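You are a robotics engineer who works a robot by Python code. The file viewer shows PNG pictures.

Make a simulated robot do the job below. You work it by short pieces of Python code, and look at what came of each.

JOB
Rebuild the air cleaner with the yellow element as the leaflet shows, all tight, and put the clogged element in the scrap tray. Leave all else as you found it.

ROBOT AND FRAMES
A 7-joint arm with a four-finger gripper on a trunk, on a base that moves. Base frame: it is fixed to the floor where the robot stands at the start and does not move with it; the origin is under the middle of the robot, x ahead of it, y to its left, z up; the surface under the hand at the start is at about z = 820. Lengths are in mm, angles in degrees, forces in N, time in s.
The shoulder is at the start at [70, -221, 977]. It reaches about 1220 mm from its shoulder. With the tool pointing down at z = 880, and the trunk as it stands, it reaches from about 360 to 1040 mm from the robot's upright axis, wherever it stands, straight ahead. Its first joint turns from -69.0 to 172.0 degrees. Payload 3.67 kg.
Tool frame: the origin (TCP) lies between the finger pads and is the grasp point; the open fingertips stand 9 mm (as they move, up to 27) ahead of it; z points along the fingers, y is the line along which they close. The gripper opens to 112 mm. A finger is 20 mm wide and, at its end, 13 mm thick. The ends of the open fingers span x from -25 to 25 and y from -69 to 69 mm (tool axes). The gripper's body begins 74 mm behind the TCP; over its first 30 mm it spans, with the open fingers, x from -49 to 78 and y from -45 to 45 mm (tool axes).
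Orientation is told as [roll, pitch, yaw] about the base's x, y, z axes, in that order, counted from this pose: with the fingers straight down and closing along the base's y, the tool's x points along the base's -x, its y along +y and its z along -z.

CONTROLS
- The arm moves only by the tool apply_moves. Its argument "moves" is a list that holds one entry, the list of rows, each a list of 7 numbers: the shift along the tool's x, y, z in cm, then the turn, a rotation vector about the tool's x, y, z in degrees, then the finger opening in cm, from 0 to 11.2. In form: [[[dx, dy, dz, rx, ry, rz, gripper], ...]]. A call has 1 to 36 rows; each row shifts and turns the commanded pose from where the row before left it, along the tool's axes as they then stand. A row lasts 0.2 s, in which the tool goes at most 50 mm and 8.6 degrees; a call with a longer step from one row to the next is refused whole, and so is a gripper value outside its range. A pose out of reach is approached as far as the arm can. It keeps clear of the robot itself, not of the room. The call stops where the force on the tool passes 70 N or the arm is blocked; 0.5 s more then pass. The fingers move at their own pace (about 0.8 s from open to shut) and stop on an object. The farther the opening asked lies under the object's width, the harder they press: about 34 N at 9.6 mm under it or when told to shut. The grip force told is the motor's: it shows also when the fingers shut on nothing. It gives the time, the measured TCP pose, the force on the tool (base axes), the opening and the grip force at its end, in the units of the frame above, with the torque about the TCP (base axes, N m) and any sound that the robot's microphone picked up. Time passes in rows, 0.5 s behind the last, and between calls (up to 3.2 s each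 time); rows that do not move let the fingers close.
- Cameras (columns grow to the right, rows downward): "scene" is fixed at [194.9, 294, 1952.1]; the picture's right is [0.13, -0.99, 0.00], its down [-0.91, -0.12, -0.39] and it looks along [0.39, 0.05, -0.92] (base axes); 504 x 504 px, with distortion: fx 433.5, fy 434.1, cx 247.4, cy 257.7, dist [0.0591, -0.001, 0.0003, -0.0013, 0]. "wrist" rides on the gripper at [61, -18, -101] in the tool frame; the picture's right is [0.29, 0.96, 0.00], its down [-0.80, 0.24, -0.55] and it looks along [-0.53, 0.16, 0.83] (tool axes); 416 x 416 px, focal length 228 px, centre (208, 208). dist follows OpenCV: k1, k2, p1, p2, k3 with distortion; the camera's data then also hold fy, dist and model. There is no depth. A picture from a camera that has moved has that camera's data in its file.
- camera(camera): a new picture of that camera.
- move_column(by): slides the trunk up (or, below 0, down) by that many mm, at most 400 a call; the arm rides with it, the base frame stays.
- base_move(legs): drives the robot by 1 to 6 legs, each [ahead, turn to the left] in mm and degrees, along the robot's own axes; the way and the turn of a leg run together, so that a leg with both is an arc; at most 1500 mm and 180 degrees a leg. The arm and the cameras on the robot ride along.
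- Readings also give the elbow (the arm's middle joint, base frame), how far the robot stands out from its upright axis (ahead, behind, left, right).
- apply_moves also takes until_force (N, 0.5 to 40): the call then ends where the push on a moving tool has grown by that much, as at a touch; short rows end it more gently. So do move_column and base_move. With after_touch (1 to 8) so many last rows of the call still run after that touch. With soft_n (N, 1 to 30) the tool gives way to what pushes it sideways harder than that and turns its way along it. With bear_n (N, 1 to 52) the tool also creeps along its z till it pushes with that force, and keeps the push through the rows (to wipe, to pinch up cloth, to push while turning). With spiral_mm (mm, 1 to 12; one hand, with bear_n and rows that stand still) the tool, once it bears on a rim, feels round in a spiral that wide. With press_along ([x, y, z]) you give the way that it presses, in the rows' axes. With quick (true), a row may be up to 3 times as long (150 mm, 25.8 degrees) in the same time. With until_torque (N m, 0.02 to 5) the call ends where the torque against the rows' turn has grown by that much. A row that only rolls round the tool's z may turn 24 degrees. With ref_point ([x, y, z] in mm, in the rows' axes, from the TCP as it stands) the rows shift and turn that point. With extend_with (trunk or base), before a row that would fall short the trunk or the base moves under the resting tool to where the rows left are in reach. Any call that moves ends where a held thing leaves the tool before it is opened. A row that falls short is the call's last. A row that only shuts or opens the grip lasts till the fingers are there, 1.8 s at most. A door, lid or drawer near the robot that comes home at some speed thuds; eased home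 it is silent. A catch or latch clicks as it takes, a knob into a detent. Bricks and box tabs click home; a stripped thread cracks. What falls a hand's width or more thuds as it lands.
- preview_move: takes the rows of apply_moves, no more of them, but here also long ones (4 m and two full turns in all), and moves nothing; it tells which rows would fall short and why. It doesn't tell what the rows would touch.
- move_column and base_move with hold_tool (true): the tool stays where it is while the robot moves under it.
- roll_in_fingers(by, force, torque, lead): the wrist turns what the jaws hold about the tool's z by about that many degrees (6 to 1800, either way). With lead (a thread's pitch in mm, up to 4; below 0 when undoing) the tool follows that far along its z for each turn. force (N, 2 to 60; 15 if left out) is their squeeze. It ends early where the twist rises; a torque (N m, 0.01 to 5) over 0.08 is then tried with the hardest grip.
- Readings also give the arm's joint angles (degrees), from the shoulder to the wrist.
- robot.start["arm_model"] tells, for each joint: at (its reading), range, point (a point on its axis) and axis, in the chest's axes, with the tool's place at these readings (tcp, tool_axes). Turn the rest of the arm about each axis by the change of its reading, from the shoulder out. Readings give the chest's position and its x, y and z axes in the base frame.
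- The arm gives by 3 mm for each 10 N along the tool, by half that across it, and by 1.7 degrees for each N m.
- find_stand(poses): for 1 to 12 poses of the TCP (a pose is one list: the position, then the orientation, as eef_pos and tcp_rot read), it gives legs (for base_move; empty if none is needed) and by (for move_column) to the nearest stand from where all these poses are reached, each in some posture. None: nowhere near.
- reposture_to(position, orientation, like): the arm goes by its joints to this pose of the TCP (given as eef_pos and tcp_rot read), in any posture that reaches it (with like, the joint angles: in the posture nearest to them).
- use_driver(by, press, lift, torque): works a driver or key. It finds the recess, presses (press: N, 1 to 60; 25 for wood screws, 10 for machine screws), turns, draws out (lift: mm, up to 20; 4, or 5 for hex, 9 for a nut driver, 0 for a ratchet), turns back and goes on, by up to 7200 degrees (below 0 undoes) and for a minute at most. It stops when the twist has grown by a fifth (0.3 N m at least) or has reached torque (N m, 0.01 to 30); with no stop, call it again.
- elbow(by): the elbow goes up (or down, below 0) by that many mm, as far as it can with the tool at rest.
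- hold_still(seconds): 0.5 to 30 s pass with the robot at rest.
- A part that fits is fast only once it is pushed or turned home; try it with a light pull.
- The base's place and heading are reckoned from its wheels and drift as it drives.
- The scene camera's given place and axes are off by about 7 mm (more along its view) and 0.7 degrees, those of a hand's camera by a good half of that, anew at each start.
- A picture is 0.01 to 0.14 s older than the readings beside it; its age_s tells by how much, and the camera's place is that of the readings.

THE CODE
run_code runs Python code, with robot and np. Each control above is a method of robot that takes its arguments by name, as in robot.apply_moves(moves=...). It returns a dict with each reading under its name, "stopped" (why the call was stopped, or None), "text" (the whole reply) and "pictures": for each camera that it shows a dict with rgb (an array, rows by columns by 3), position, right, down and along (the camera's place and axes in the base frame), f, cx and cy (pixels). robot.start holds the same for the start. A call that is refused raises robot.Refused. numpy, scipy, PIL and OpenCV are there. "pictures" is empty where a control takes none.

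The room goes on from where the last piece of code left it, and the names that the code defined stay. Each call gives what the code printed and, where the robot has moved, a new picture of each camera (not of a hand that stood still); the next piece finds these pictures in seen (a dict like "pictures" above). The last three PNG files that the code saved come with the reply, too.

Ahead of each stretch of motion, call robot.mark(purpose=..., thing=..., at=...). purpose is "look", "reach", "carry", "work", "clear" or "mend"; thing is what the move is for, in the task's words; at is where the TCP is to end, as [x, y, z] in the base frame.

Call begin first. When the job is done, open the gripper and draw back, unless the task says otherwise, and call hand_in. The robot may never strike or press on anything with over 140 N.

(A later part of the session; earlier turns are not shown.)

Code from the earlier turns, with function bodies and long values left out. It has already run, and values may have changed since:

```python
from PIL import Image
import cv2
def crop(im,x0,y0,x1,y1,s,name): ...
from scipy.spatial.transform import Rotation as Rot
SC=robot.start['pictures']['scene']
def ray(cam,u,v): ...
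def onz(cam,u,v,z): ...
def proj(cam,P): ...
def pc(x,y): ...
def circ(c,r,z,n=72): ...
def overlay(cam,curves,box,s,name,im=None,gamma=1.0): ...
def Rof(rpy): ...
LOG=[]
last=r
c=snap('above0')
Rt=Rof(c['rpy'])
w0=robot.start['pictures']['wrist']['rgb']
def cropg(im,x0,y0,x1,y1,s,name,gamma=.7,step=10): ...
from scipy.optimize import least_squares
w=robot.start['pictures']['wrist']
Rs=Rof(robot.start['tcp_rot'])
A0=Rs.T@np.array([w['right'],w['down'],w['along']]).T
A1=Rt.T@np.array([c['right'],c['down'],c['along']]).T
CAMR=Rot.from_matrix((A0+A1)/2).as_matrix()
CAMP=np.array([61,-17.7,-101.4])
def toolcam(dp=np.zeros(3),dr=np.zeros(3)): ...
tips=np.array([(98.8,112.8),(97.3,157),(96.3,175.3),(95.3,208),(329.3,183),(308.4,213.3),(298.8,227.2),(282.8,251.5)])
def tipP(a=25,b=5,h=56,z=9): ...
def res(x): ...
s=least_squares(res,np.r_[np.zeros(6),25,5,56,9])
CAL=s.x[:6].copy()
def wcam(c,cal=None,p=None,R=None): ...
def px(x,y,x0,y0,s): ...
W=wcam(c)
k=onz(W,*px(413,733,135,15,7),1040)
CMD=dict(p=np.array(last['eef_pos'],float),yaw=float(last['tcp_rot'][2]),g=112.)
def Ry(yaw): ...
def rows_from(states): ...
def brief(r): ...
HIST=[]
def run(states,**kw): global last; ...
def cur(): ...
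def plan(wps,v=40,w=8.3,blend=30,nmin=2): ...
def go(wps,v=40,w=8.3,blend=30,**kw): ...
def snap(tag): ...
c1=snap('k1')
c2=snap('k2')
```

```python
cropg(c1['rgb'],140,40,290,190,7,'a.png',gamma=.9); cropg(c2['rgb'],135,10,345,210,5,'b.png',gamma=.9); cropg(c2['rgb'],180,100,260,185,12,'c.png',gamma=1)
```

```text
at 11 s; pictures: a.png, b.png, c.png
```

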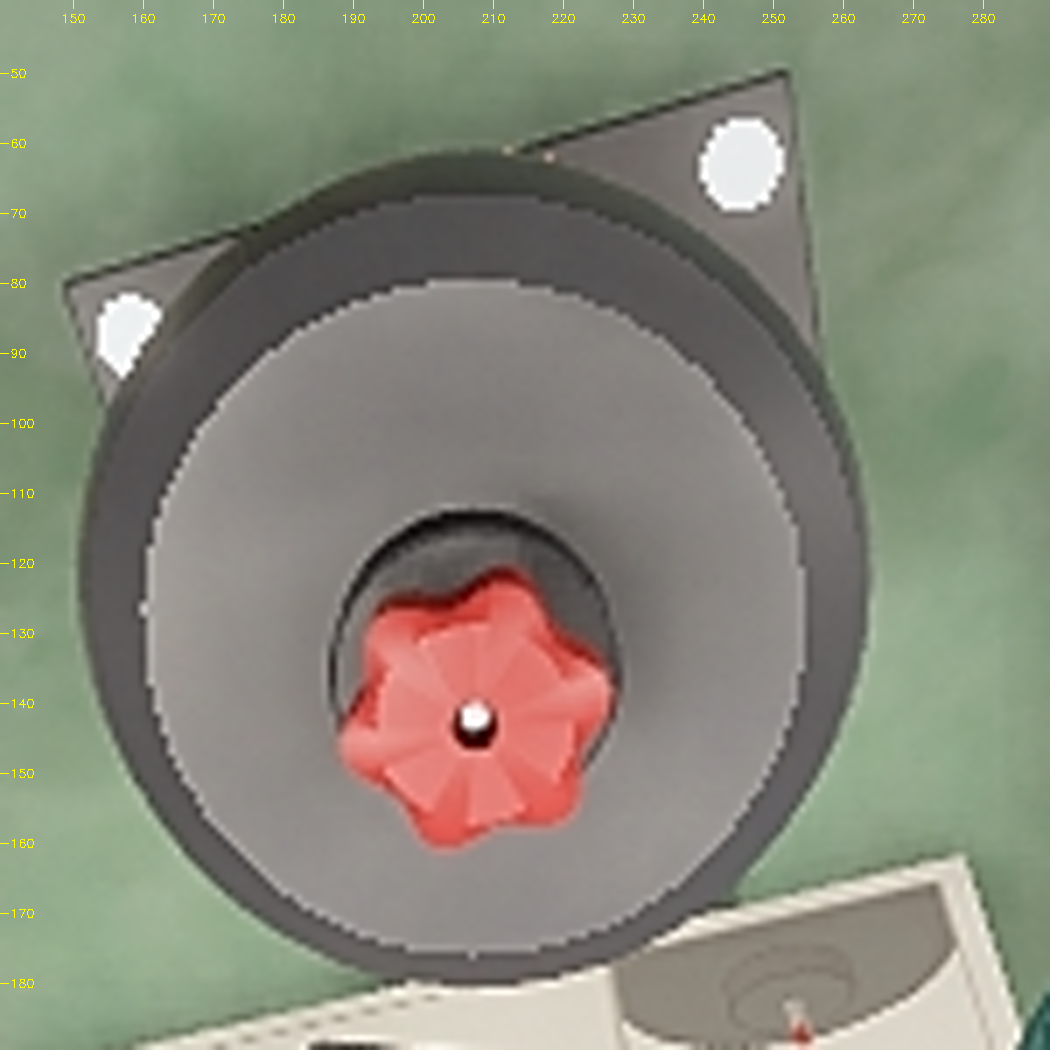

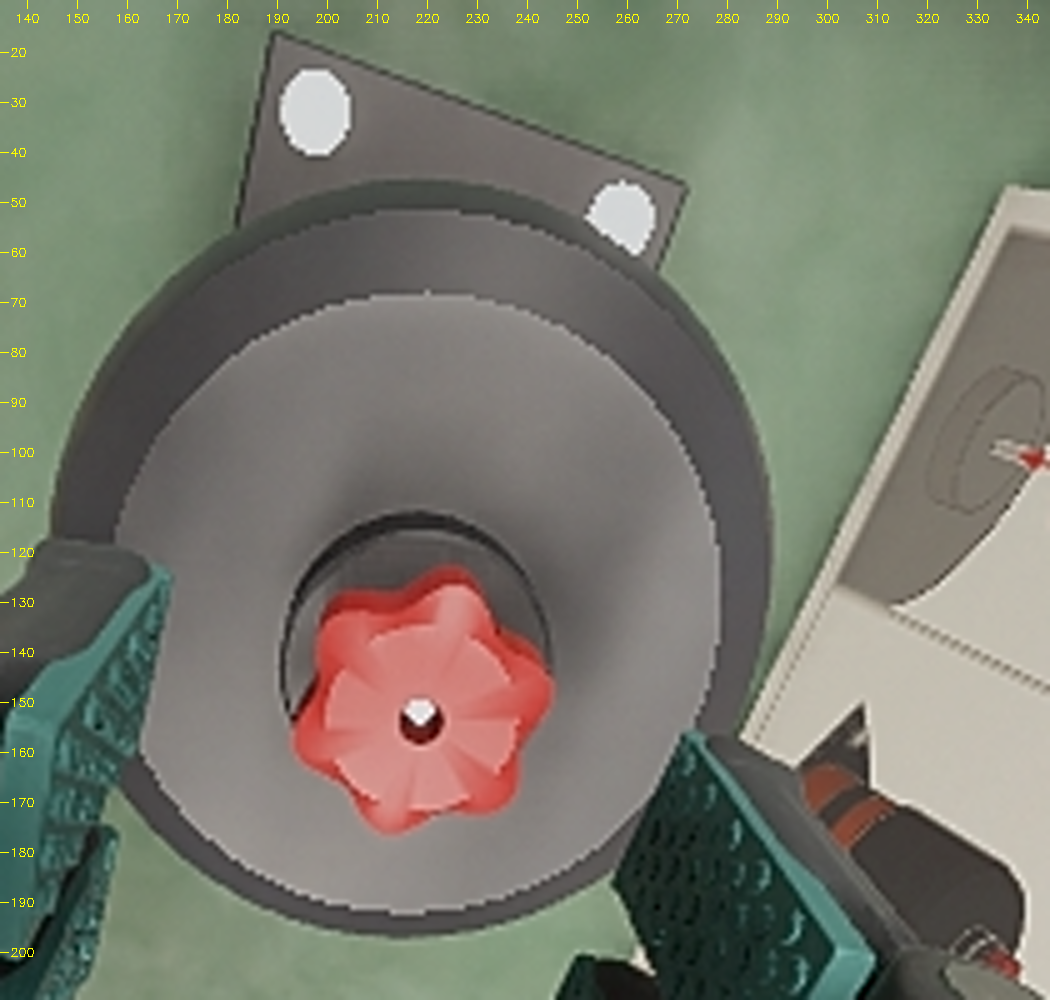

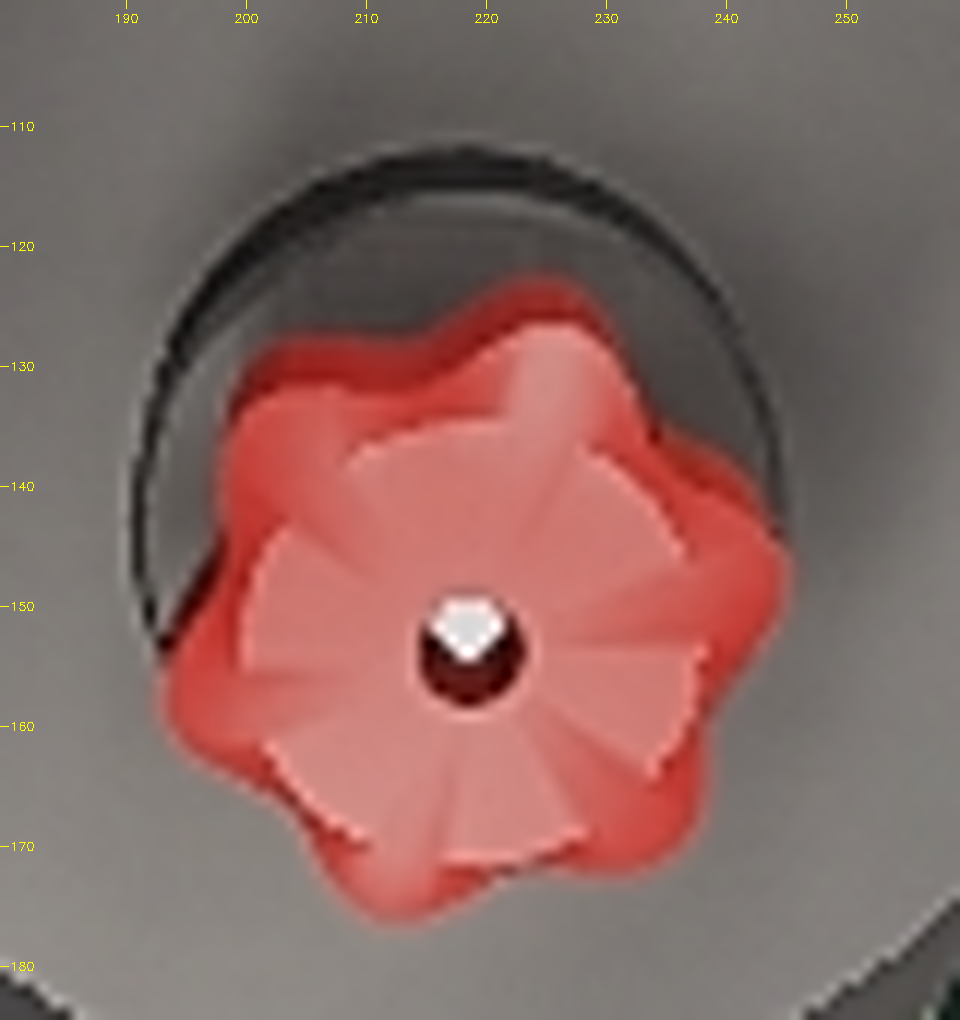

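```python
c0=LOG[0]; c0['cp']=np.array([597.3,543.8,1198.4])
V=[c0,c1,c2]
f0=lambda x,y:px(x,y,135,15,7); f1=lambda x,y:px(x,y,140,40,7); f2=lambda x,y:px(x,y,135,10,5); f2c=lambda x,y:px(x,y,180,100,12)
obs={'knob':[(0,f0(413,733)),(1,f1(475,724)),(2,f2c(471,651))],
 'FR':[(0,f0(367,80)),(1,f1(65,286))],'FL':[(0,f0(809,631)),(1,f1(789,71)),(2,f2(273,31))],'BR':[(0,f0(78,456))],'BL':[(2,f2(688,185))],
 'leaf':[(0,(415-px(37,520,216,110,4)[0],415-px(37,520,216,110,4)[1])),(1,f1(964,855)),(2,f2(1007,185))]}
top={0:[f0(*p) for p in [(410,362),(140,650),(702,660),(425,960)]],1:[f1(*p) for p in [(480,279),(145,610),(805,610),(472,954)]],2:[f2(*p) for p in [(425,293),(722,610),(415,913),(120,520)]]}
outer={0:[f0(*p) for p in [(410,291),(425,994)]],1:[f1(*p) for p in [(470,194),(470,986)]],2:[f2(*p) for p in [(425,210),(400,937)]]}
def pts_model(x):
    cx,cy,zk,zp,a,b,th=x[6:13]; n=np.array([np.cos(np.radians(th)),np.sin(np.radians(th)),0]); t=np.array([-n[1],n[0],0]); o=np.array([cx,cy,zp])
    return dict(knob=np.array([cx,cy,zk]),FR=o-a*n-b*t,FL=o-a*n+b*t,BR=o+a*n-b*t,BL=o+a*n+b*t,leaf=x[13:16])
def res(x,usetips):
    cams=[wcam(v,x[:6],p=v['cp']+x[20+6*i:23+6*i],R=Rot.from_rotvec(x[23+6*i:26+6*i],degrees=True).as_matrix()@Ry(v['cyaw'])) for i,v in enumerate(V)]
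    M=pts_model(x); o=[]
    for k,l in obs.items():
        for i,uv in l: o+=list((proj(cams[i],M[k])[0]-uv)/.35)
    for D,(z,rad) in ((top,x[16:18]),(outer,x[18:20])):
        for i,l in D.items():
            for uv in l: o.append((np.linalg.norm(onz(cams[i],*uv,z)[:2]-x[6:8])-rad)/.35)
    o+=list(x[:3]/4)+list(x[3:6]/.4)+list((x[20:38].reshape(3,6)/[.4,.4,.4,.07,.07,.07]).ravel())
    o+=list((proj(toolcam(x[:3],x[3:6]),tipP(*x[38:42]))-tips).ravel()/(.6 if usetips else 100))+[(x[40]-56.3)/1]
    return np.array(o)
x0=np.r_[np.zeros(6),609,534,1000,800,57,87,24,690,690,790,980,54,970,66,np.zeros(18),25,5,56,9]
for ut in (0,1):
    s=least_squares(res,x0,args=(ut,)); sd=np.sqrt(np.diag(np.linalg.pinv(s.jac.T@s.jac)))
    print(np.round(s.x[:20],2).tolist(),s.x[38:],s.cost); print(np.round(sd[:20],2).tolist())
CAL=s.x[:6].copy(); X=s.x.copy()
for p in [(172,577),(118,830),(686,732),(611,882)]:
    o,d=ray(toolcam(CAL[:3],CAL[3:]),*f2(*p)); y=28.3*np.sign(p[0]-400); print(o+d*(y-o[1])/d[1], onz(toolcam(CAL[:3],CAL[3:]),*f2(*p),24))
```

```text
[-3.11, -0.42, 0.0, -0.04, -0.14, 0.03, 613.91, 539.72, 1020.11, 794.15, 58.75, 88.62, 23.71, 701.8, 702.23, 789.57, 986.27, 51.55, 979.05, 61.45] [25.   5.  56.3  1. ] 4.183746910698067
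[1.0, 0.65, 4.0, 0.1, 0.16, 0.4, 0.4, 0.41, 4.42, 6.38, 0.66, 0.98, 0.42, 3.09, 3.4, 10.54, 4.49, 0.44, 4.51, 0.53]
[-2.66, -0.39, -0.0, -0.05, -0.22, -0.29, 613.88, 540.09, 1019.79, 795.19, 58.62, 88.42, 24.04, 700.37, 702.38, 791.54, 986.06, 51.63, 978.87, 61.54] [25.2  5.  56.1  1. ] 6.633778147712077
[0.77, 0.4, 4.0, 0.09, 0.14, 0.12, 0.4, 0.31, 4.35, 6.27, 0.64, 0.95, 0.17, 2.83, 3.23, 10.25, 4.43, 0.41, 4.46, 0.49]
[ 23.8 -28.3  19.7] [ 22.5 -28.7  24. ]
[ -4.8 -28.3  16.9] [ -8.6 -28.9  24. ]
[24.9 28.3 16.4] [22.8 31.3 24. ]
[ 5.4 28.3 17.1] [ 2.3 31.  24. ]
at 11 s; pictures: none, as the robot has not moved
```

```python
AX=X[6:8].copy()
W2=wcam(c2,p=c2['cp']+X[32:35],R=Rot.from_rotvec(X[35:38],degrees=True).as_matrix()@Ry(c2['cyaw']))
def fitcirc(cam,pts,ax,z0=1000):
    s=least_squares(lambda x:[np.linalg.norm(onz(cam,*uv,x[0])[:2]-ax)-x[1] for uv in pts],[z0,20]); return s.x,s.fun
print('boss base',fitcirc(W2,[f2c(*p) for p in [(460,146),(127,510),(790,510),(230,255),(700,255)]],AX))
print('boss base r at 986',[np.linalg.norm(onz(W2,*f2c(*p),986)[:2]-AX) for p in [(460,146),(127,510),(790,510),(230,255),(700,255)]])
print('boss top',fitcirc(W2,[f2c(*p) for p in [(460,191),(147,510),(772,510),(160,610),(250,275),(680,280)]],AX))
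print('lobe top',fitcirc(W2,[f2c(*p) for p in [(555,323),(792,570),(680,850),(395,924),(165,700),(245,405)]],AX))
for z in (1000,1004,1008): print(z,[np.linalg.norm(onz(W2,*f2c(*p),z)[:2]-AX) for p in [(550,274),(255,355)]])
for p in [(555,323),(792,570),(680,850),(395,924),(165,700),(245,405)]:
    q=onz(W2,*f2c(*p),1016)[:2]-AX; print(np.hypot(*q),np.degrees(np.arctan2(q[1],q[0]))%60)
print('hole',[np.linalg.norm(onz(W2,*f2c(*p),1020)[:2]-AX) for p in [(419,650),(524,650),(470,706),(470,595)]])
```

```text
boss base (array([992.5,  22.8]), array([ 0.4, -0.3,  0.3, -0.4, -0. ]))
boss base r at 986 [np.float64(21.998633748521907), np.float64(23.16734231626863), np.float64(24.29102928622109), np.float64(21.49776523133493), np.float64(22.32613455528991)]
boss top (array([995.9,  21.2]), array([ 0.1, -0.2,  0.1,  0. , -0. , -0. ]))
lobe top (array([1018.5,   19.4]), array([-0.1,  0.3,  0. ,  0. , -0.4,  0.1]))
1000 [np.float64(17.968708498951596), np.float64(18.05749480975885)]
1004 [np.float64(18.797831883766413), np.float64(18.70823451600095)]
1008 [np.float64(19.642730167995595), np.float64(19.39622411685859)]
18.790949957425074 56.025666163254
19.95067486976075 50.393124953398505
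20.520872184325448 53.37234944103756
20.645041173063326 58.037679142906796
19.443328161239663 54.0380143442533
19.1301141671317 54.93890279148533
hole [np.float64(3.1389639141664816), np.float64(3.206576831013767), np.float64(3.523221602160501), np.float64(3.4568720858963897)]
at 11 s; pictures: none, as the robot has not moved
```

```python
robot.mark(purpose='reach',thing='red knob',at=[613.9,540,1021.5])
r=go([[613.9,540,1050,-65.6,54],[613.9,540,1021.5,-65.6,50]],v=20,blend=10)
c3=snap('k3')
def grip(g,n=1,**kw):
    s=cur(); s[4]=g; return run([s]*n,**kw)
grip(24,3); c4=snap('k4')
cropg(c3['rgb'],150,110,320,280,5,'a.png',gamma=.9); cropg(c4['rgb'],150,110,320,280,5,'b.png',gamma=.9)
print(robot.preview_move(moves=[[[0,0,0,0,0,-20,2.4]]*14])['text'])
```

```text
t 12.1 pos [613.8, 540.2, 1021.5] rot [0.1, 0.1, -65.9] F [0.4, 0.3, 0.7] T [0.01, 0.0, 0.01] open 50.8 gf 0.1 j [146.7, -11.8, -0.4, 102.6, 14.5, -44.5, 114.5] stop None
    {"joints allow a turn about the tool's z of": [10.0, -350.0]}
    cmd [613.9, 540.0, 1021.5] -65.6 50.0 trunk [-605.0, 235.0]
t 13.5 pos [613.0, 541.8, 1021.3] rot [0.1, 0.1, -65.9] F [1.1, 0.0, 0.7] T [0.01, -0.01, -0.02] open 33.8 gf 29.1 j [146.7, -11.9, -0.4, 102.7, 14.5, -44.5, 114.6] stop None
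    {'mean force': [0.1, -0.23, 0.23], "joints allow a turn about the tool's z of": [10.0, -350.0]}
    cmd [613.9, 540.0, 1021.5] -65.6 24.0 trunk [-605.0, 235.0]
every row is in reach
at 14 s; pictures: scene, wrist, a.png, b.png
```

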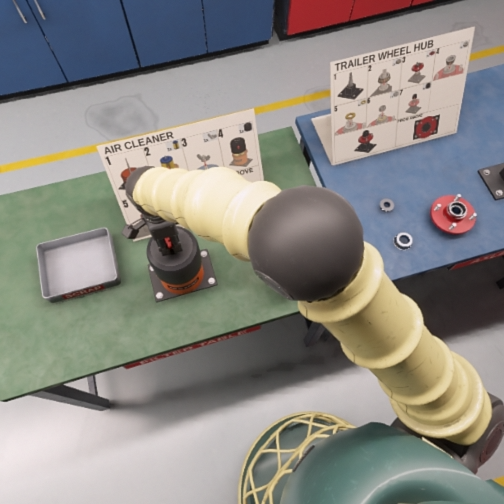

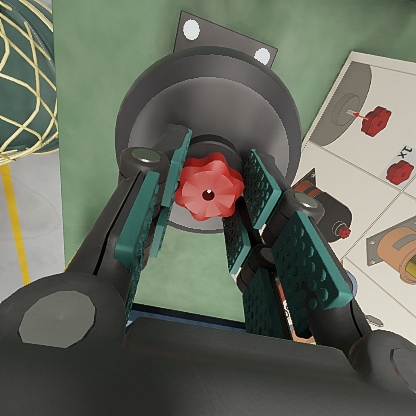

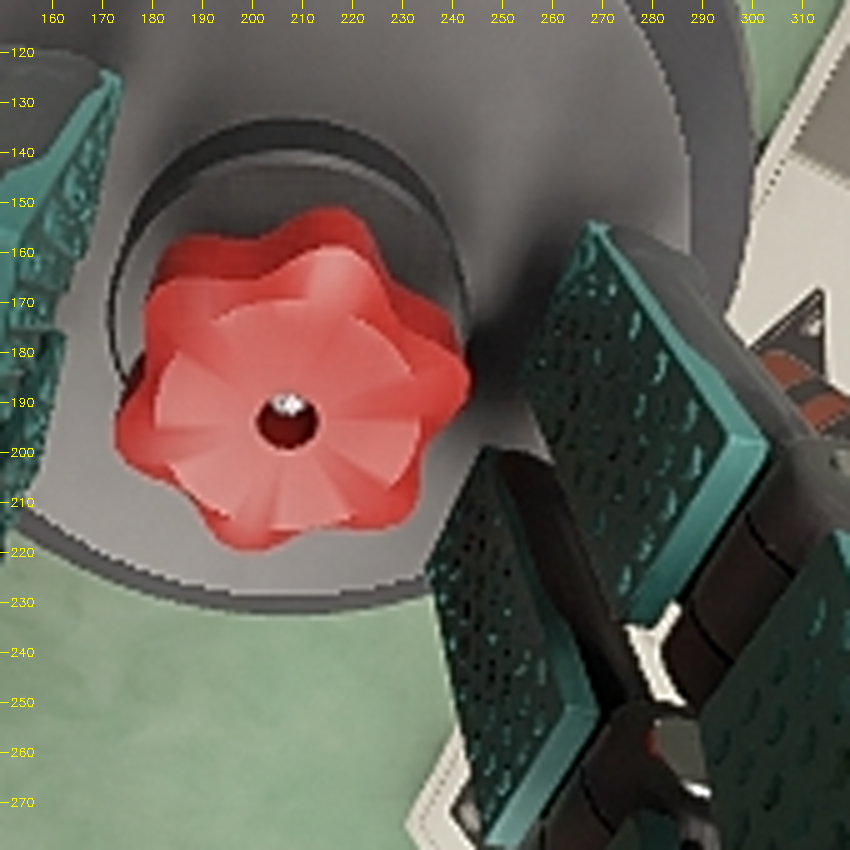

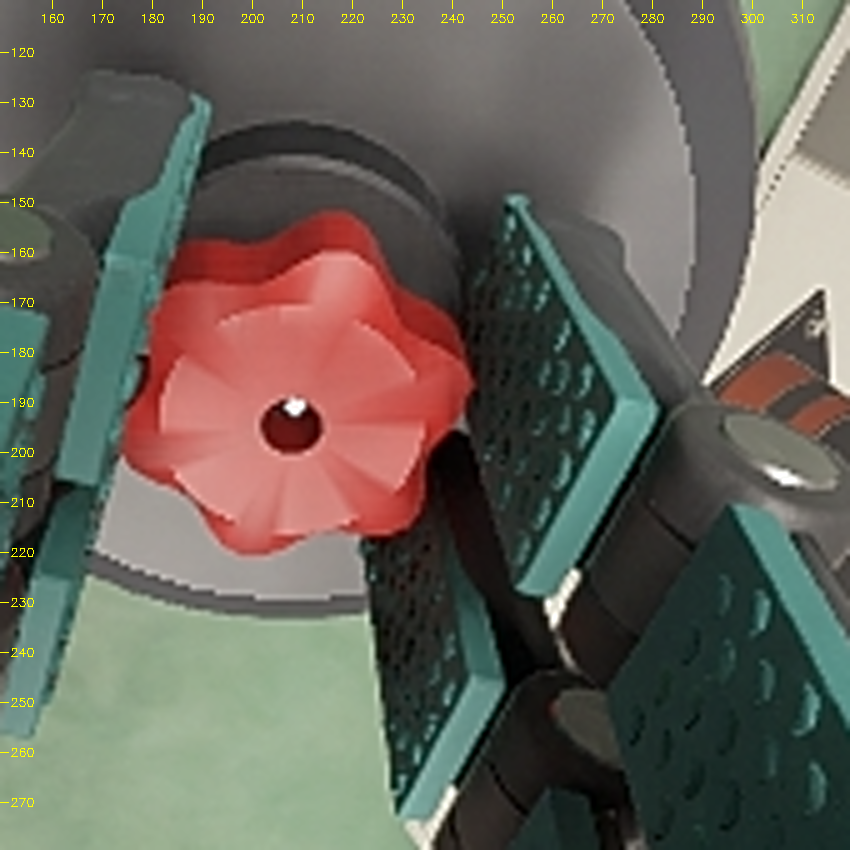

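```python
TC=toolcam(CAL[:3],CAL[3:])
print(onz(TC,*px(288,423,150,110,5),1.5),onz(TC,*px(292,427,150,110,5),1.5))
robot.mark(purpose='work',thing='red knob',at=[613.9,540,1022.5])
def turn(deg,pitch=0,rate=23,still=0,g=None,**kw):
    s=cur(); n=int(np.ceil(abs(deg)/rate)); st=[]
    for i in range(1,n+1):
        q=s.copy(); q[3]+=deg*i/n; q[2]+=pitch*deg/360*i/n
        if g is not None:q[4]=g
        st.append(q)
    return run(st+[st[-1]]*still,**kw)
r=turn(6,rate=3,g=20)
r=turn(234,pitch=1.5,still=2); c5=snap('k5')
cropg(c5['rgb'],150,110,320,280,5,'b.png',gamma=.9)
```

```text
[ 0.3 -0.6  1.5] [-0.  -0.1  1.5]
t 14.2 pos [612.9, 541.8, 1021.3] rot [-0.1, 0.0, -59.9] F [-0.7, -0.4, 0.3] T [-0.03, 0.0, -0.04] open 33.8 gf 29.3 j [146.7, -10.7, 0.6, 102.7, 12.4, -44.1, 110.3] stop None
    {"joints allow a turn about the tool's z of": [10.0, -340.0]}
    cmd [613.9, 540.0, 1021.5] -59.6 20.0 trunk [-605.0, 235.0]
t 16.9 pos [612.7, 539.4, 1023.7] rot [-0.2, 0.2, 174.5] F [0.0, -2.8, -0.1] T [-0.05, 0.01, -0.02] open 33.8 gf 29.5 j [131.5, 28.6, 42.5, 102.9, -56.7, -62.6, -71.0] stop None
    {'mean force': [-0.96, -2.84, -0.24], "joints allow a turn about the tool's z of": [250.0, -110.0]}
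    cmd [613.9, 540.0, 1022.48] 174.4 20.0 trunk [-605.0, 235.0]
at 17 s; pictures: scene, wrist, b.png
```

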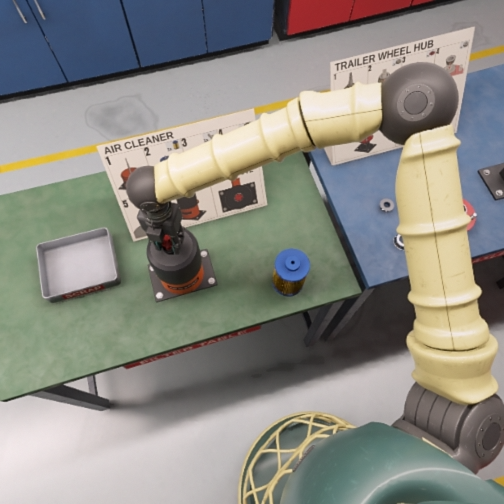

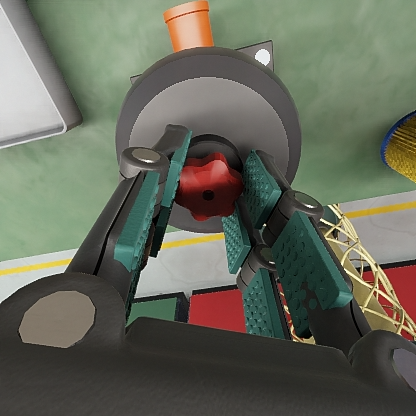

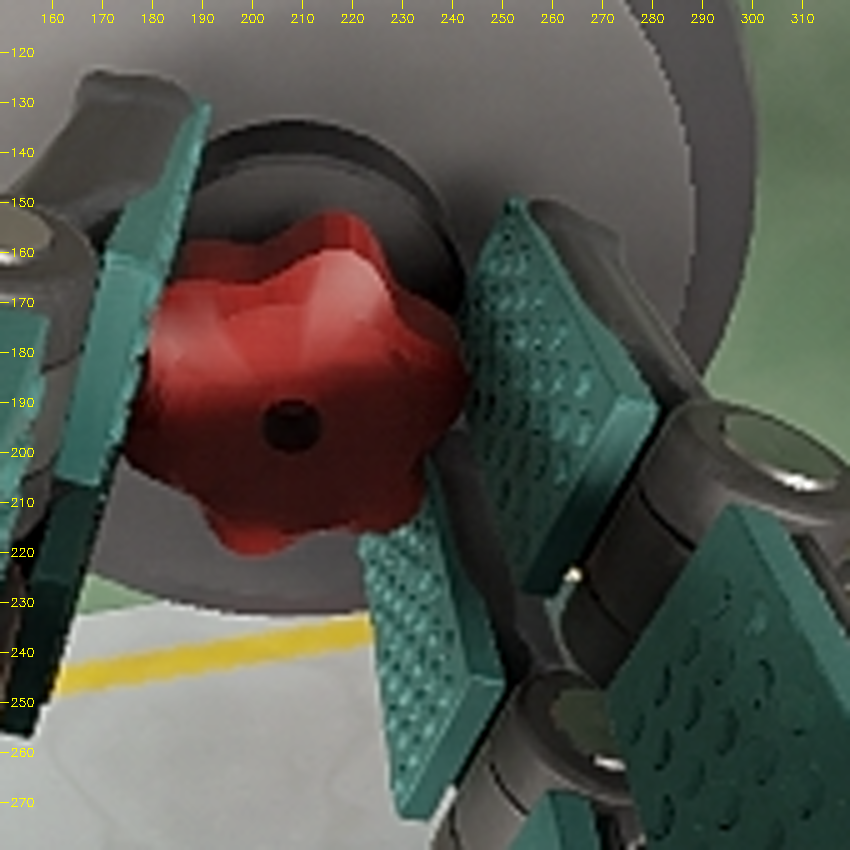

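```python
def sync(r,g=None):
    global last; last=r
    y=r['tcp_rot'][2]; j=r['joint angles'][6]; y+=360*round(((75-j)-y)/360)
    CMD.update(p=np.array(r['eef_pos'],float),yaw=y,g=r['opening'] if g is None else g); brief(r)
robot.mark(purpose='work',thing='red knob',at=[613.9,540,1030])
r=robot.roll_in_fingers(by=-1800,force=20,lead=-1.5); print(r['text']); sync(r)
c6=snap('k6'); cropg(c6['rgb'],150,110,320,280,5,'b.png',gamma=.8)
```

```text
time: 80.8
eef_pos: [612.5, 539.9, 1033.4]
tcp_rot: [0.1, 0.3, -95.2]
wrist_force: [-0.5, 0.3, -0.3]
ft_torque: [0.02, 0.0, 0.0]
opening: 33.8
grasp_force: 34.3
joint angles: [133.4, 27.5, 40.7, 102.8, -54.2, -61.7, -162.9]
elbow: [671.6, 108.1, 1463.9]
trunk travel left (down, up): [-605.0, 235.0]
robot x, y, heading: [61.4, 29.8, 52.9]
stands out: [806.0, 280.0, 300.0, 536.0]
chest position: [61.5, 30.9, 1156.7]
chest axes: [[0.6036, 0.7973, -0.0003], [-0.7973, 0.6036, 0.0004], [0.0005, 0.0, 1.0]]
fingers rolled: -1350.0
strokes: 9
stopped: it has come off its thread and is still held
t 80.8 pos [612.5, 539.9, 1033.4] rot [0.1, 0.3, -95.2] F [-0.5, 0.3, -0.3] T [0.02, 0.0, 0.0] open 33.8 gf 34.3 j [133.4, 27.5, 40.7, 102.8, -54.2, -61.7, -162.9] stop it has come off its thread and is still held
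    {'fingers rolled': -1350.0, 'strokes': 9}
    cmd [612.5, 539.9, 1033.4] 264.8 33.8 trunk [-605.0, 235.0]
at 81 s; pictures: scene, wrist, b.png
```

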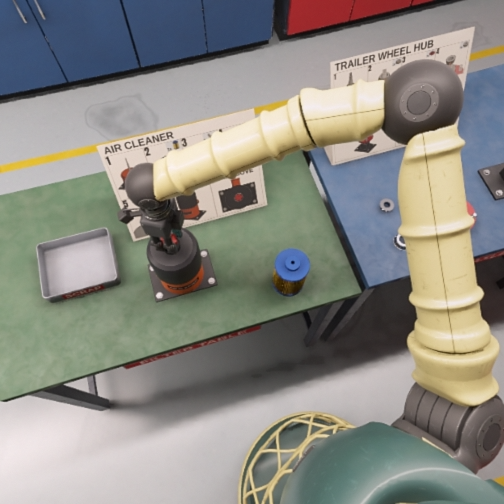

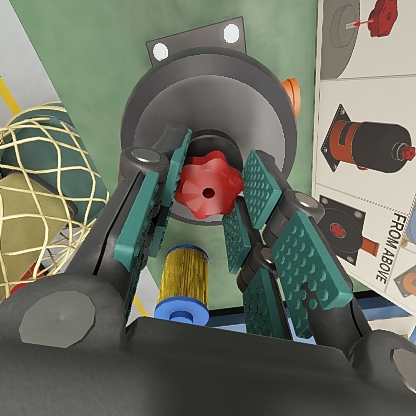

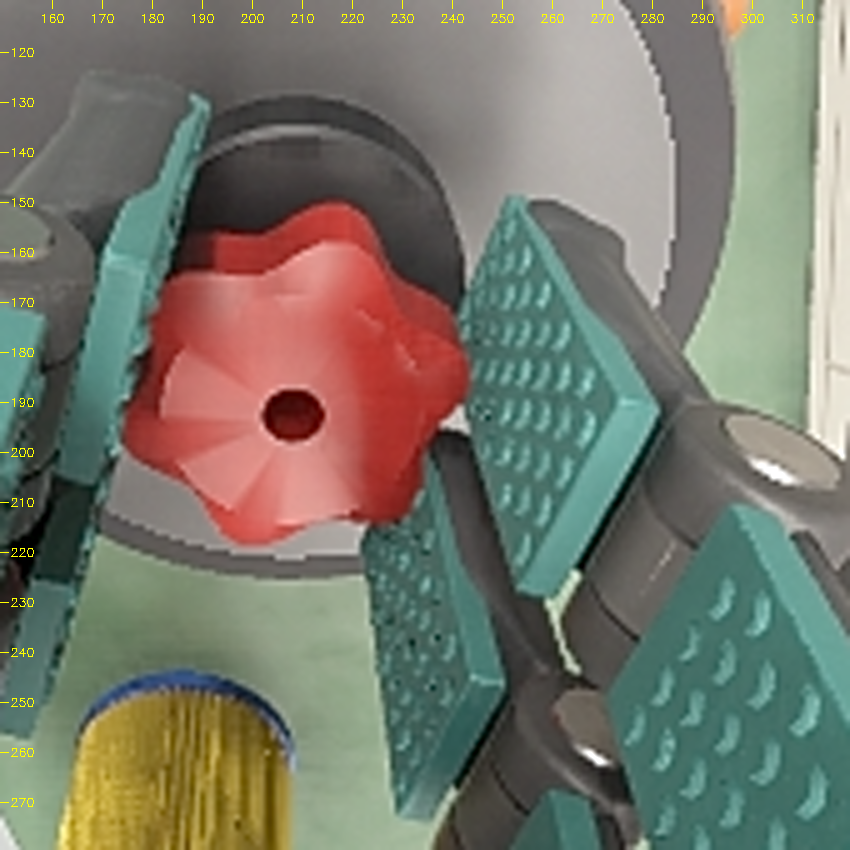

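```python
th=np.radians(24); NV=np.array([np.cos(th),np.sin(th)]); TV=np.array([-NV[1],NV[0]])
def tb(n,t): return AX+n*NV+t*TV
KP=tb(-95,255); print(KP)
robot.mark(purpose='carry',thing='red knob',at=[*KP,816])
CMD['g']=20; p=CMD['p'].copy()
mid=tb(-45,120)
r=go([[p[0],p[1],1085,262,20],[*mid,1075,238,20],[*KP,930,208,20],[*KP,834,204,20]],blend=[25,60,50])
c7=snap('k7')
def touch(dz,f=3,step=2.5,**kw):
    s=cur(); n=int(np.ceil(abs(dz)/step))
    return run([s+np.array([0,0,dz*i/n,0,0]) for i in range(1,n+1)],until_force=f,**kw)
if not r['stopped']: r=touch(-32,2.5)
c8=snap('k8'); cropg(c8['rgb'],150,110,320,280,5,'b.png',gamma=.8); cropg(c8['scene'],60,200,260,360,5,'a.png',gamma=.8)
```

```text
[423.4 734.4]
t 84.2 pos [424.6, 736.7, 835.5] rot [-0.4, -0.1, -155.8] F [0.2, -0.1, 0.2] T [-0.01, -0.02, 0.01] open 33.8 gf 33.7 j [118.2, -7.5, 33.2, 82.3, -36.9, -45.2, -100.4] stop None
    {"joints allow a turn about the tool's z of": [80.0, -90.0]}
    cmd [423.38, 734.41, 834.0] 204.0 20.0 trunk [-605.0, 235.0]
t 86.9 pos [423.4, 736.0, 812.5] rot [-0.3, -0.1, -155.8] F [-0.4, -0.5, 0.3] T [0.0, -0.03, -0.03] open 33.8 gf 33.7 j [116.6, -8.1, 32.3, 81.7, -37.4, -43.8, -100.1] stop stopped in row 11: the force on the tool changed by as much as was asked; the commanded pose now lies on the row's line, as far along as the tool got
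    {"joints allow a turn about the tool's z of": [80.0, -90.0], 'stopped in row 11': "the force on the tool changed by as much as was asked; the commanded pose now lies on the row's line, as far along as the tool got"}
    cmd [423.4, 736.0, 812.5] 204.2 20.0 trunk [-605.0, 235.0]
at 87 s; pictures: scene, wrist, b.png, a.png
```

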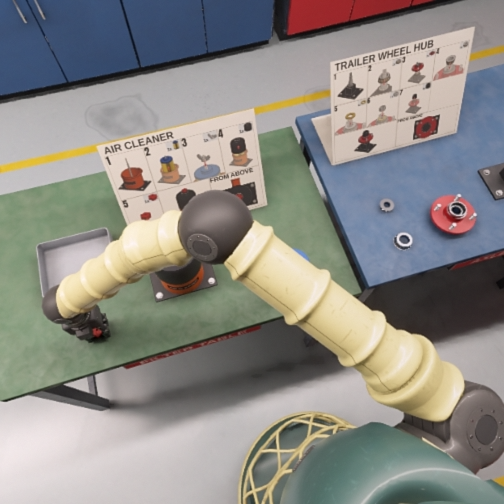

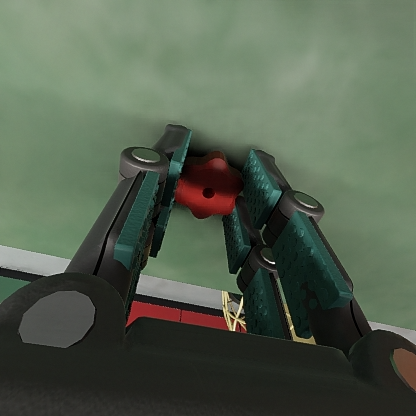

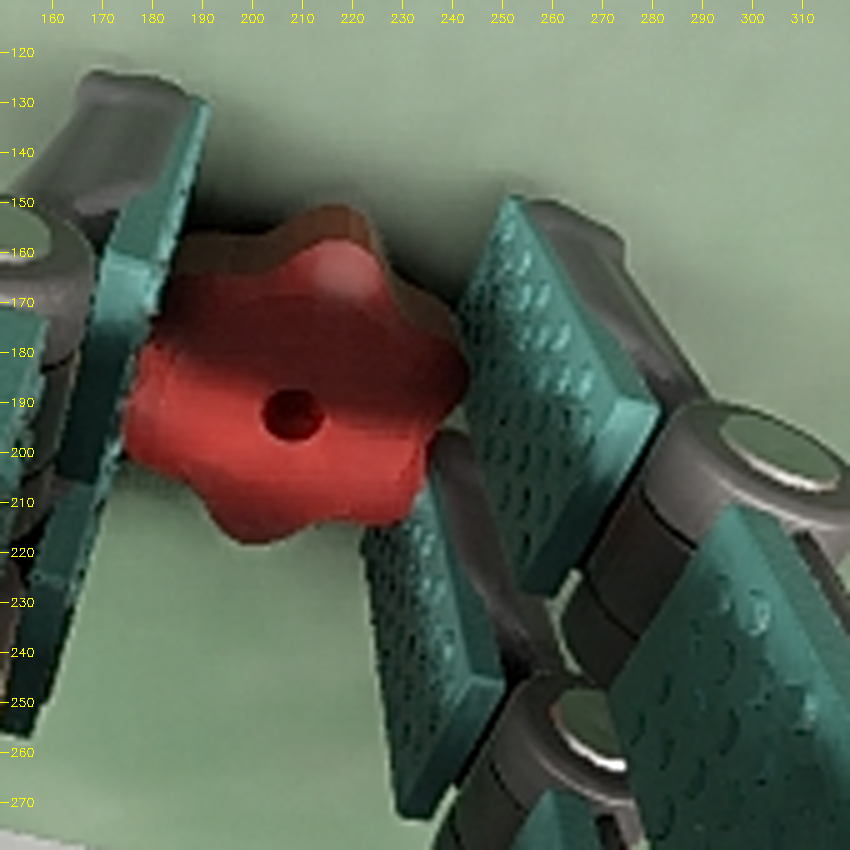

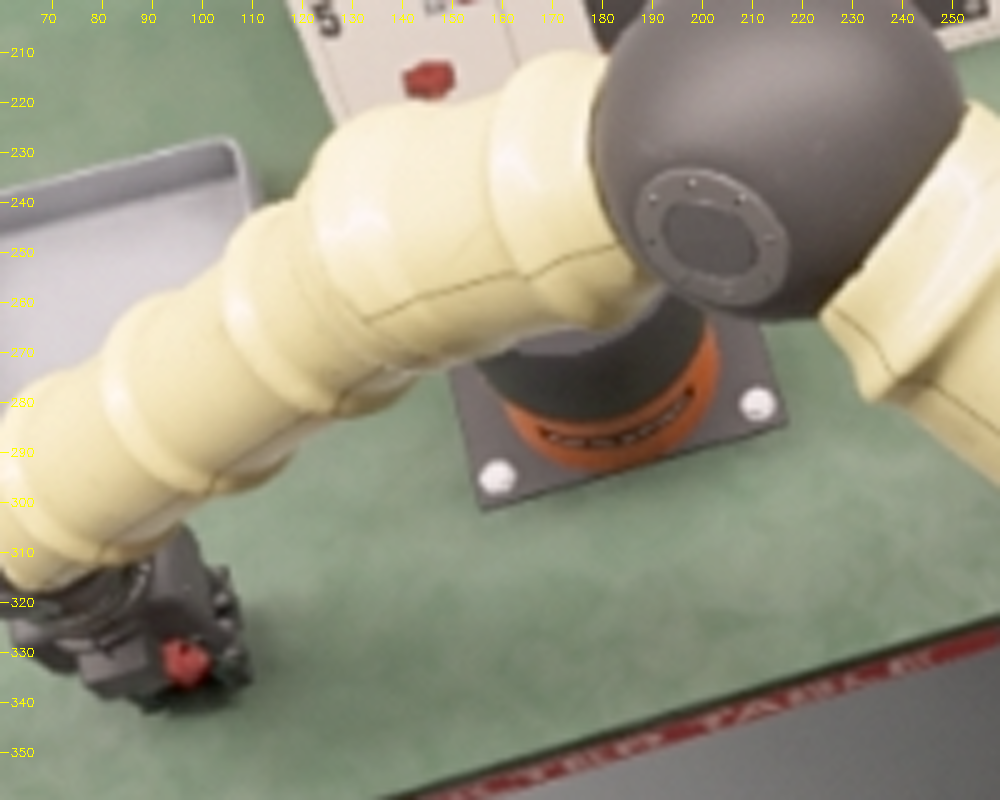

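```python
KNOB=dict(p=np.array([423.4,735.5,812.3]),yaw=204.1,read=np.array(last['eef_pos']))
TILT=np.zeros(3)
_rows_from=rows_from
def rows_from(states):
    global TILT
    rows=_rows_from(states)
    if np.any(TILT):
        ys=[CMD['yaw']]+[s[3] for s in states[:-1]]; idx=list(range(min(2,len(rows)-1),min(6,len(rows))))
        for i in idx:
            Rr=Rot.from_rotvec(Ry(ys[i]).T@TILT/len(idx),degrees=True)*Rot.from_rotvec(rows[i][3:6],degrees=True)
            rows[i][3:6]=[float(v) for v in Rr.as_rotvec(degrees=True)]
        TILT=np.zeros(3)
    return rows
def wtilt(r):
    return Rot.from_matrix(Rof(r['tcp_rot'])@Ry(r['tcp_rot'][2]).T).as_rotvec(degrees=True)
robot.mark(purpose='clear',thing='red knob',at=[*KP,900])
grip(52)
robot.mark(purpose='reach',thing='cover',at=[*AX,1006])
TILT=np.array([-.25,-.05,0]); p=CMD['p'].copy()
r=go([[p[0],p[1],920,200,56],[*tb(-50,135),1068,170,62],[*AX,1062,146,64],[*AX,1035,144,64]],blend=[50,60,18])
c9=snap('c1'); cropg(c9['rgb'],150,90,320,260,5,'b.png',gamma=.7); print(np.round(wtilt(r),2).tolist())
```

```text
t 87.5 pos [423.6, 736.0, 812.2] rot [-0.3, -0.1, -155.8] F [0.0, -0.3, 0.2] T [0.0, -0.02, 0.0] open 52.1 gf 0.0 j [116.5, -8.1, 32.3, 81.7, -37.4, -43.8, -100.2] stop None
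    {'mean force': [0.01, 0.23, 0.35], "joints allow a turn about the tool's z of": [80.0, -90.0]}
    cmd [423.4, 736.0, 812.5] 204.2 52.0 trunk [-605.0, 235.0]
t 90.7 pos [613.9, 537.9, 1035.0] rot [0.1, 0.2, 144.0] F [0.1, 0.2, 0.4] T [-0.01, -0.01, 0.01] open 63.1 gf 0.1 j [145.0, 7.6, 16.8, 102.7, -21.9, -47.1, -66.1] stop None
    {"joints allow a turn about the tool's z of": [100.0, -130.0]}
    cmd [613.88, 540.09, 1035.0] 144.0 64.0 trunk [-605.0, 235.0]
[-0.2, -0.1, -0.0]
at 91 s; pictures: scene, wrist, b.png
```

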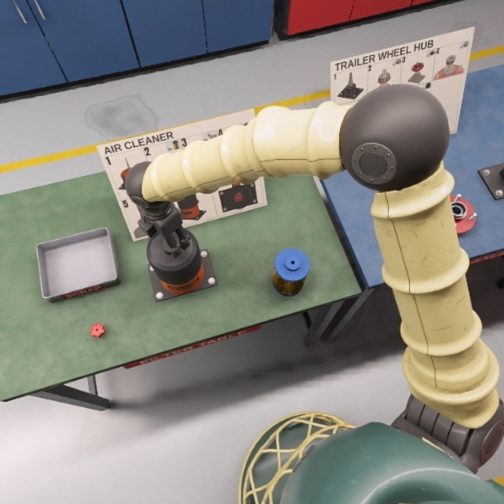

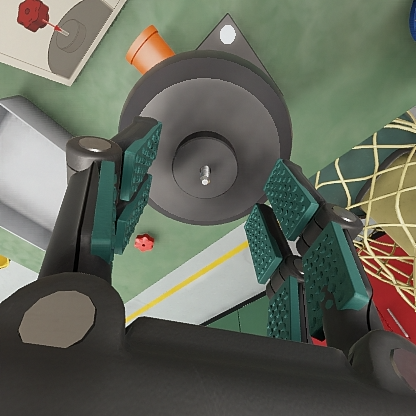

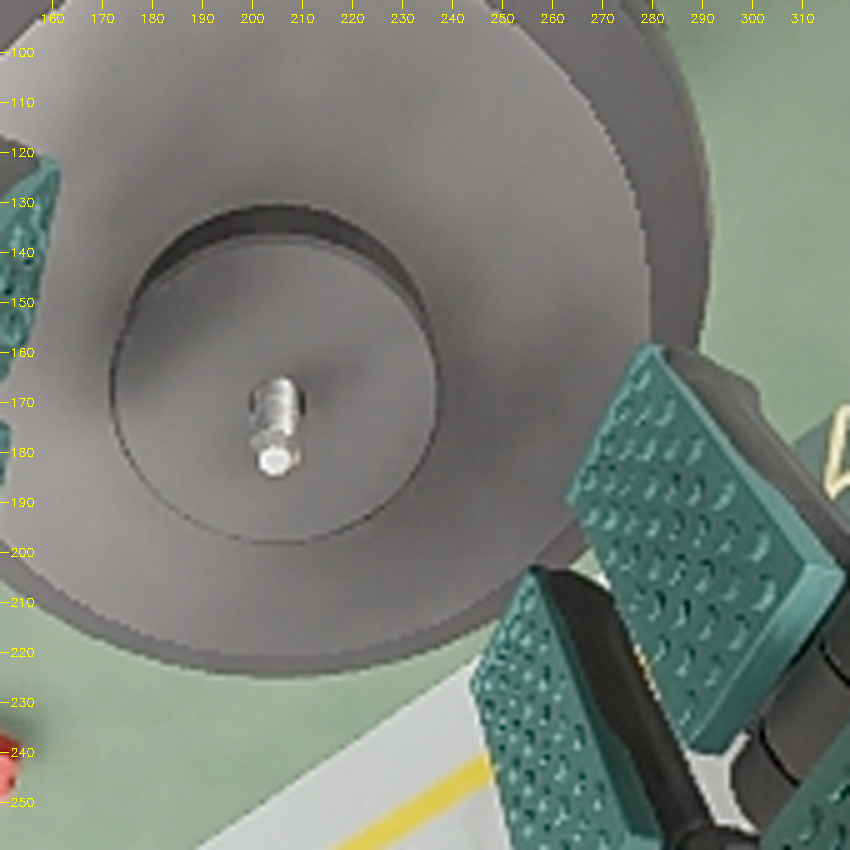

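```python
np.set_printoptions(precision=2,suppress=True)
f=lambda x,y:px(x,y,150,90,5)
def circle_at(cam,pts,z):
    P=np.array([onz(cam,*uv,z)[:2] for uv in pts])
    s=least_squares(lambda x:np.linalg.norm(P-x[:2],axis=1)-x[2],[*P.mean(0),20]); return s.x,np.abs(s.fun).max()
bt=[f(*p) for p in [(277,235),(112,385),(437,395),(275,543),(150,490),(400,495),(170,268),(385,275)]]
for z in (34,37,40): print(z,circle_at(TC,bt,z),onz(TC,*f(277,403),z),onz(TC,*f(249,403),z),onz(TC,*f(305,403),z))
for z in (16,18,20,22): print(onz(TC,*f(275,460),z))
ct=[f(*p) for p in [(275,657),(650,300),(620,150),(510,10),(130,625),(420,630),(20,540)]]
for z in (46,49,52): print(z,circle_at(TC,ct,z),onz(TC,*f(277,204),z))
for h in HIST: print(h[0],h[1],np.array(h[2]['eef_pos'])-h[0],wtilt(h[2]))
```

```text
34 (array([-1.23, -1.92, 21.26]), np.float64(0.49177988144993634)) [-1.3  -1.65 34.  ] [-2.35 -5.1  34.  ] [-0.25  1.8  34.  ]
37 (array([-2.55, -1.56, 21.73]), np.float64(0.5026756483709853)) [-2.62 -1.29 37.  ] [-3.7  -4.81 37.  ] [-1.55  2.24 37.  ]
40 (array([-3.87, -1.2 , 22.2 ]), np.float64(0.5135714223876455)) [-3.94 -0.92 40.  ] [-5.04 -4.52 40.  ] [-2.85  2.68 40.  ]
[-0.26 -2.02 16.  ]
[-1.26 -1.75 18.  ]
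[-2.26 -1.47 20.  ]
[-3.25 -1.2  22.  ]
46 (array([-0.55, -0.86, 50.07]), np.float64(0.9247712845030875)) [19.64 -8.02 46.  ]
49 (array([-1.75, -0.51, 51.09]), np.float64(0.9435919323070081)) [18.85 -7.82 49.  ]
52 (array([-2.95, -0.16, 52.11]), np.float64(0.9624127891110987)) [18.06 -7.61 52.  ]
[ 603.  539. 1138.] -7.0 [-0.1  0.9  0.6] [ 0.11  0.09 -0.  ]
[ 609.  534. 1078.] -67.0 [0.1 0.9 0.3] [ 0.04 -0.09  0.  ]
[ 613.9  540.  1021.5] -65.6 [-0.1  0.2  0. ] [ 0.13 -0.05 -0.  ]
[ 613.9  540.  1021.5] -65.6 [-0.9  1.8 -0.2] [ 0.13 -0.05 -0.  ]
[ 613.9  540.  1021.5] -59.599999999999994 [-1.   1.8 -0.2] [-0.05  0.09  0.  ]
[ 613.9   540.   1022.48] 174.4 [-1.2  -0.6   1.23] [ 0.18 -0.22  0.  ]
[423.38 734.41 834.  ] 204.0 [1.22 2.29 1.5 ] [ 0.32  0.26 -0.  ]
[423.4 736.  812.5] 204.2 [0. 0. 0.] [ 0.23  0.21 -0.  ]
[423.4 736.  812.5] 204.2 [ 0.2  0.  -0.3] [ 0.23  0.21 -0.  ]
[ 613.88  540.09 1035.  ] 144.0 [ 0.02 -2.19  0.  ] [-0.2 -0.1 -0. ]
at 91 s; pictures: none, as the robot has not moved
```

```python
def tipz(uv,y):
    o,d=ray(TC,*uv); return o+d*(y-o[1])/d[1]
print(tipz(px(508,198,150,110,5),17),tipz(px(588,222,150,110,5),25.4),tipz(f(645,346),31.6))
def shift_world(d): return (Ry(CMD['yaw'])@np.array([d[0],d[1],0]))[:2]
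AX=np.array([612.8,540.4])
CMD['p'][:2]=AX-shift_world([-2.45,-1.35])
robot.mark(purpose='reach',thing='cover',at=[*AX,1006])
r=go([[*AX,1022,144,60],[*AX,1006,144,58]],v=12,blend=5,until_force=5)
if not r['stopped']: grip(25,3)
c10=snap('c2'); cropg(c10['rgb'],140,110,310,280,5,'b.png',gamma=.6)
```

```text
[24.4  17.   19.19] [25.28 25.4  16.28] [25.2  31.6  14.22]
t 92.6 pos [612.1, 540.9, 1004.7] rot [0.1, 0.2, 144.0] F [-0.6, -0.9, 1.2] T [0.0, 0.03, 0.02] open 57.2 gf 0.1 j [142.7, 6.9, 16.5, 103.0, -22.4, -44.3, -65.5] stop None
    {"joints allow a turn about the tool's z of": [100.0, -130.0]}
    cmd [612.8, 540.4, 1006.0] 144.0 58.0 trunk [-605.0, 235.0]
t 93.8 pos [613.6, 541.0, 1006.5] rot [0.2, 0.1, 144.0] F [0.0, 0.8, -0.2] T [-0.02, -0.02, 0.02] open 41.3 gf 34.0 j [142.8, 7.0, 16.5, 103.0, -22.4, -44.4, -65.6] stop None
    {'mean force': [0.19, 0.05, 0.23], "joints allow a turn about the tool's z of": [100.0, -130.0]}
    cmd [612.8, 540.4, 1006.0] 144.0 25.0 trunk [-605.0, 235.0]
at 94 s; pictures: scene, wrist, b.png
```

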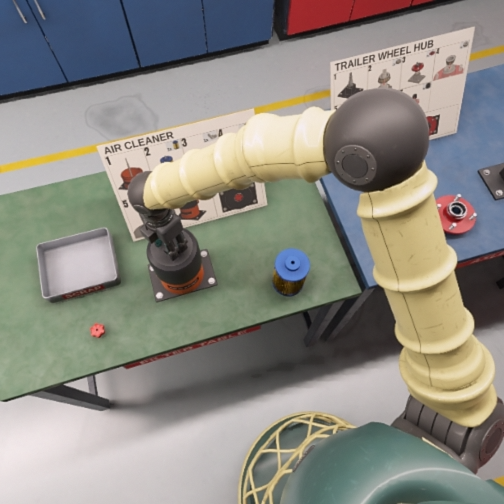

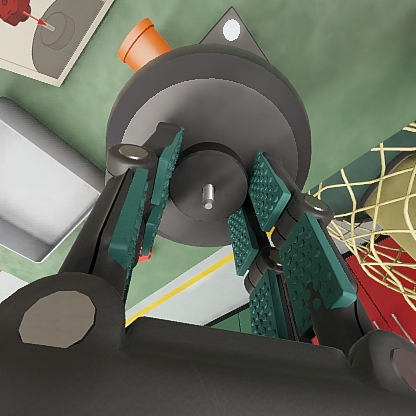

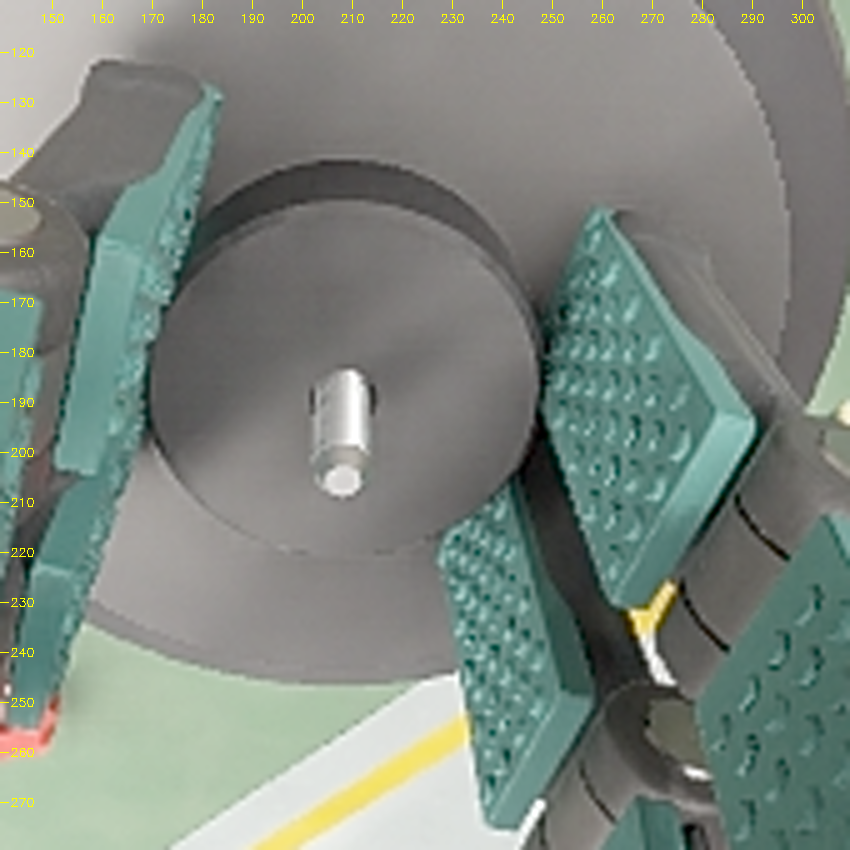

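```python
M=pts_model(X); off=np.r_[AX-X[6:8],0]
sc=robot.camera(camera='scene')['pictures']['scene']['rgb']
m=(sc[320:340,88:108,0].astype(int)-sc[320:340,88:108,1])>50; ys,xs=np.nonzero(m); kuv=(88+xs.mean(),320+ys.mean()); print(kuv)
P=np.array([M['FL']+off,M['FR']+off,M['BR']+off,M['BL']+off,M['knob']+off,M['leaf']+off,[423.4,735.5,802]])
U=np.array([pc(159,550),pc(525,446),pc(463,234),pc(108,330),pc(238,186),(268/2-.25,482/2-.25),kuv])
def scam(x):
    Rr=Rot.from_rotvec(x[3:],degrees=True).as_matrix(); c=dict(SC); c['position']=SC['position']+x[:3]
    for k in('right','down','along'): c[k]=Rr@SC[k]
    return c
s=least_squares(lambda x:np.r_[(proj(scam(x),P)-U).ravel()/.4,x[:3]/8,x[3:]/1.],np.zeros(6)); print(s.x,s.fun)
S2=scam(s.x)
for z in (860,865,870,875,880): print(z,np.linalg.norm(onz(S2,*pc(300,445),z)[:2]-AX))
for z in (925,935,945): print(z,onz(S2,*pc(977,314),z),circle_at(S2,[pc(*p) for p in [(868,328),(1081,328),(975,229),(975,428)]],z-12))
print(circle_at(S2,[pc(*p) for p in [(853,430),(953,518),(880,490),(1025,488)]],790))
for p in [(72,488),(216,455),(240,558),(88,598)]:
    q=onz(S2,p[0]/2,p[1]/2,835)[:2]; print('tray',q,(q-AX)@NV,(q-AX)@TV)
for p in [(268,482),(535,410),(722,586),(5,800)]:
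    q=onz(S2,p[0]/2,p[1]/2,790)[:2]; print(q,(q-AX)@NV,(q-AX)@TV)
CP=tb(35,-180); print(CP)
st=plan([[*AX,1205,144,25],[*CP,1190,100,25],[*CP,945,84,25]],blend=[30,40])
print(len(st),robot.preview_move(moves=[rows_from(st)])['text'])
```

```text
(np.float64(96.90259740259741), np.float64(329.6753246753247))
[-2.3   2.15 10.52  0.03 -0.11  0.03] [-0.22  0.3   0.19  0.67  0.23 -0.79  0.12 -1.02 -0.26 -0.21  0.23  0.68
 -0.23  0.32 -0.29  0.27  1.32  0.03 -0.11  0.03]
860 52.988491579018714
865 54.85848507391968
870 56.735636419317004
875 58.61925797652263
880 60.50874550050616
925 [635.92 236.43 925.  ] (array([634.86, 236.33,  46.62]), np.float64(0.23149935729224325))
935 [631.64 237.   935.  ] (array([630.64, 236.9 ,  46.17]), np.float64(0.2292938075384825))
945 [627.37 237.58 945.  ] (array([626.43, 237.47,  45.73]), np.float64(0.22708825784300046))
(array([633.96, 236.66,  46.47]), np.float64(0.43263821726586826))
tray [635.68 956.08] 189.97746889187965 370.4335147008484
tray [713.05 770.92] 185.3484416101541 169.81613103294978
tray [562.43 698.37] 18.240237443365395 164.79830752836895
tray [481.36 883.75] 19.57505736166069 367.130844110341
[700.   702.78] 145.70248323928766 112.87485352764372
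[873.94 322.19] 149.8069038380969 -305.55602987087485
[623.71  27.93] -198.47658356172306 -472.60137090429157
[223.54 923.36] -199.84299056701138 508.1747721860467
[717.99 390.2 ]
18 every row is in reach
at 94 s; pictures: scene, wrist
```

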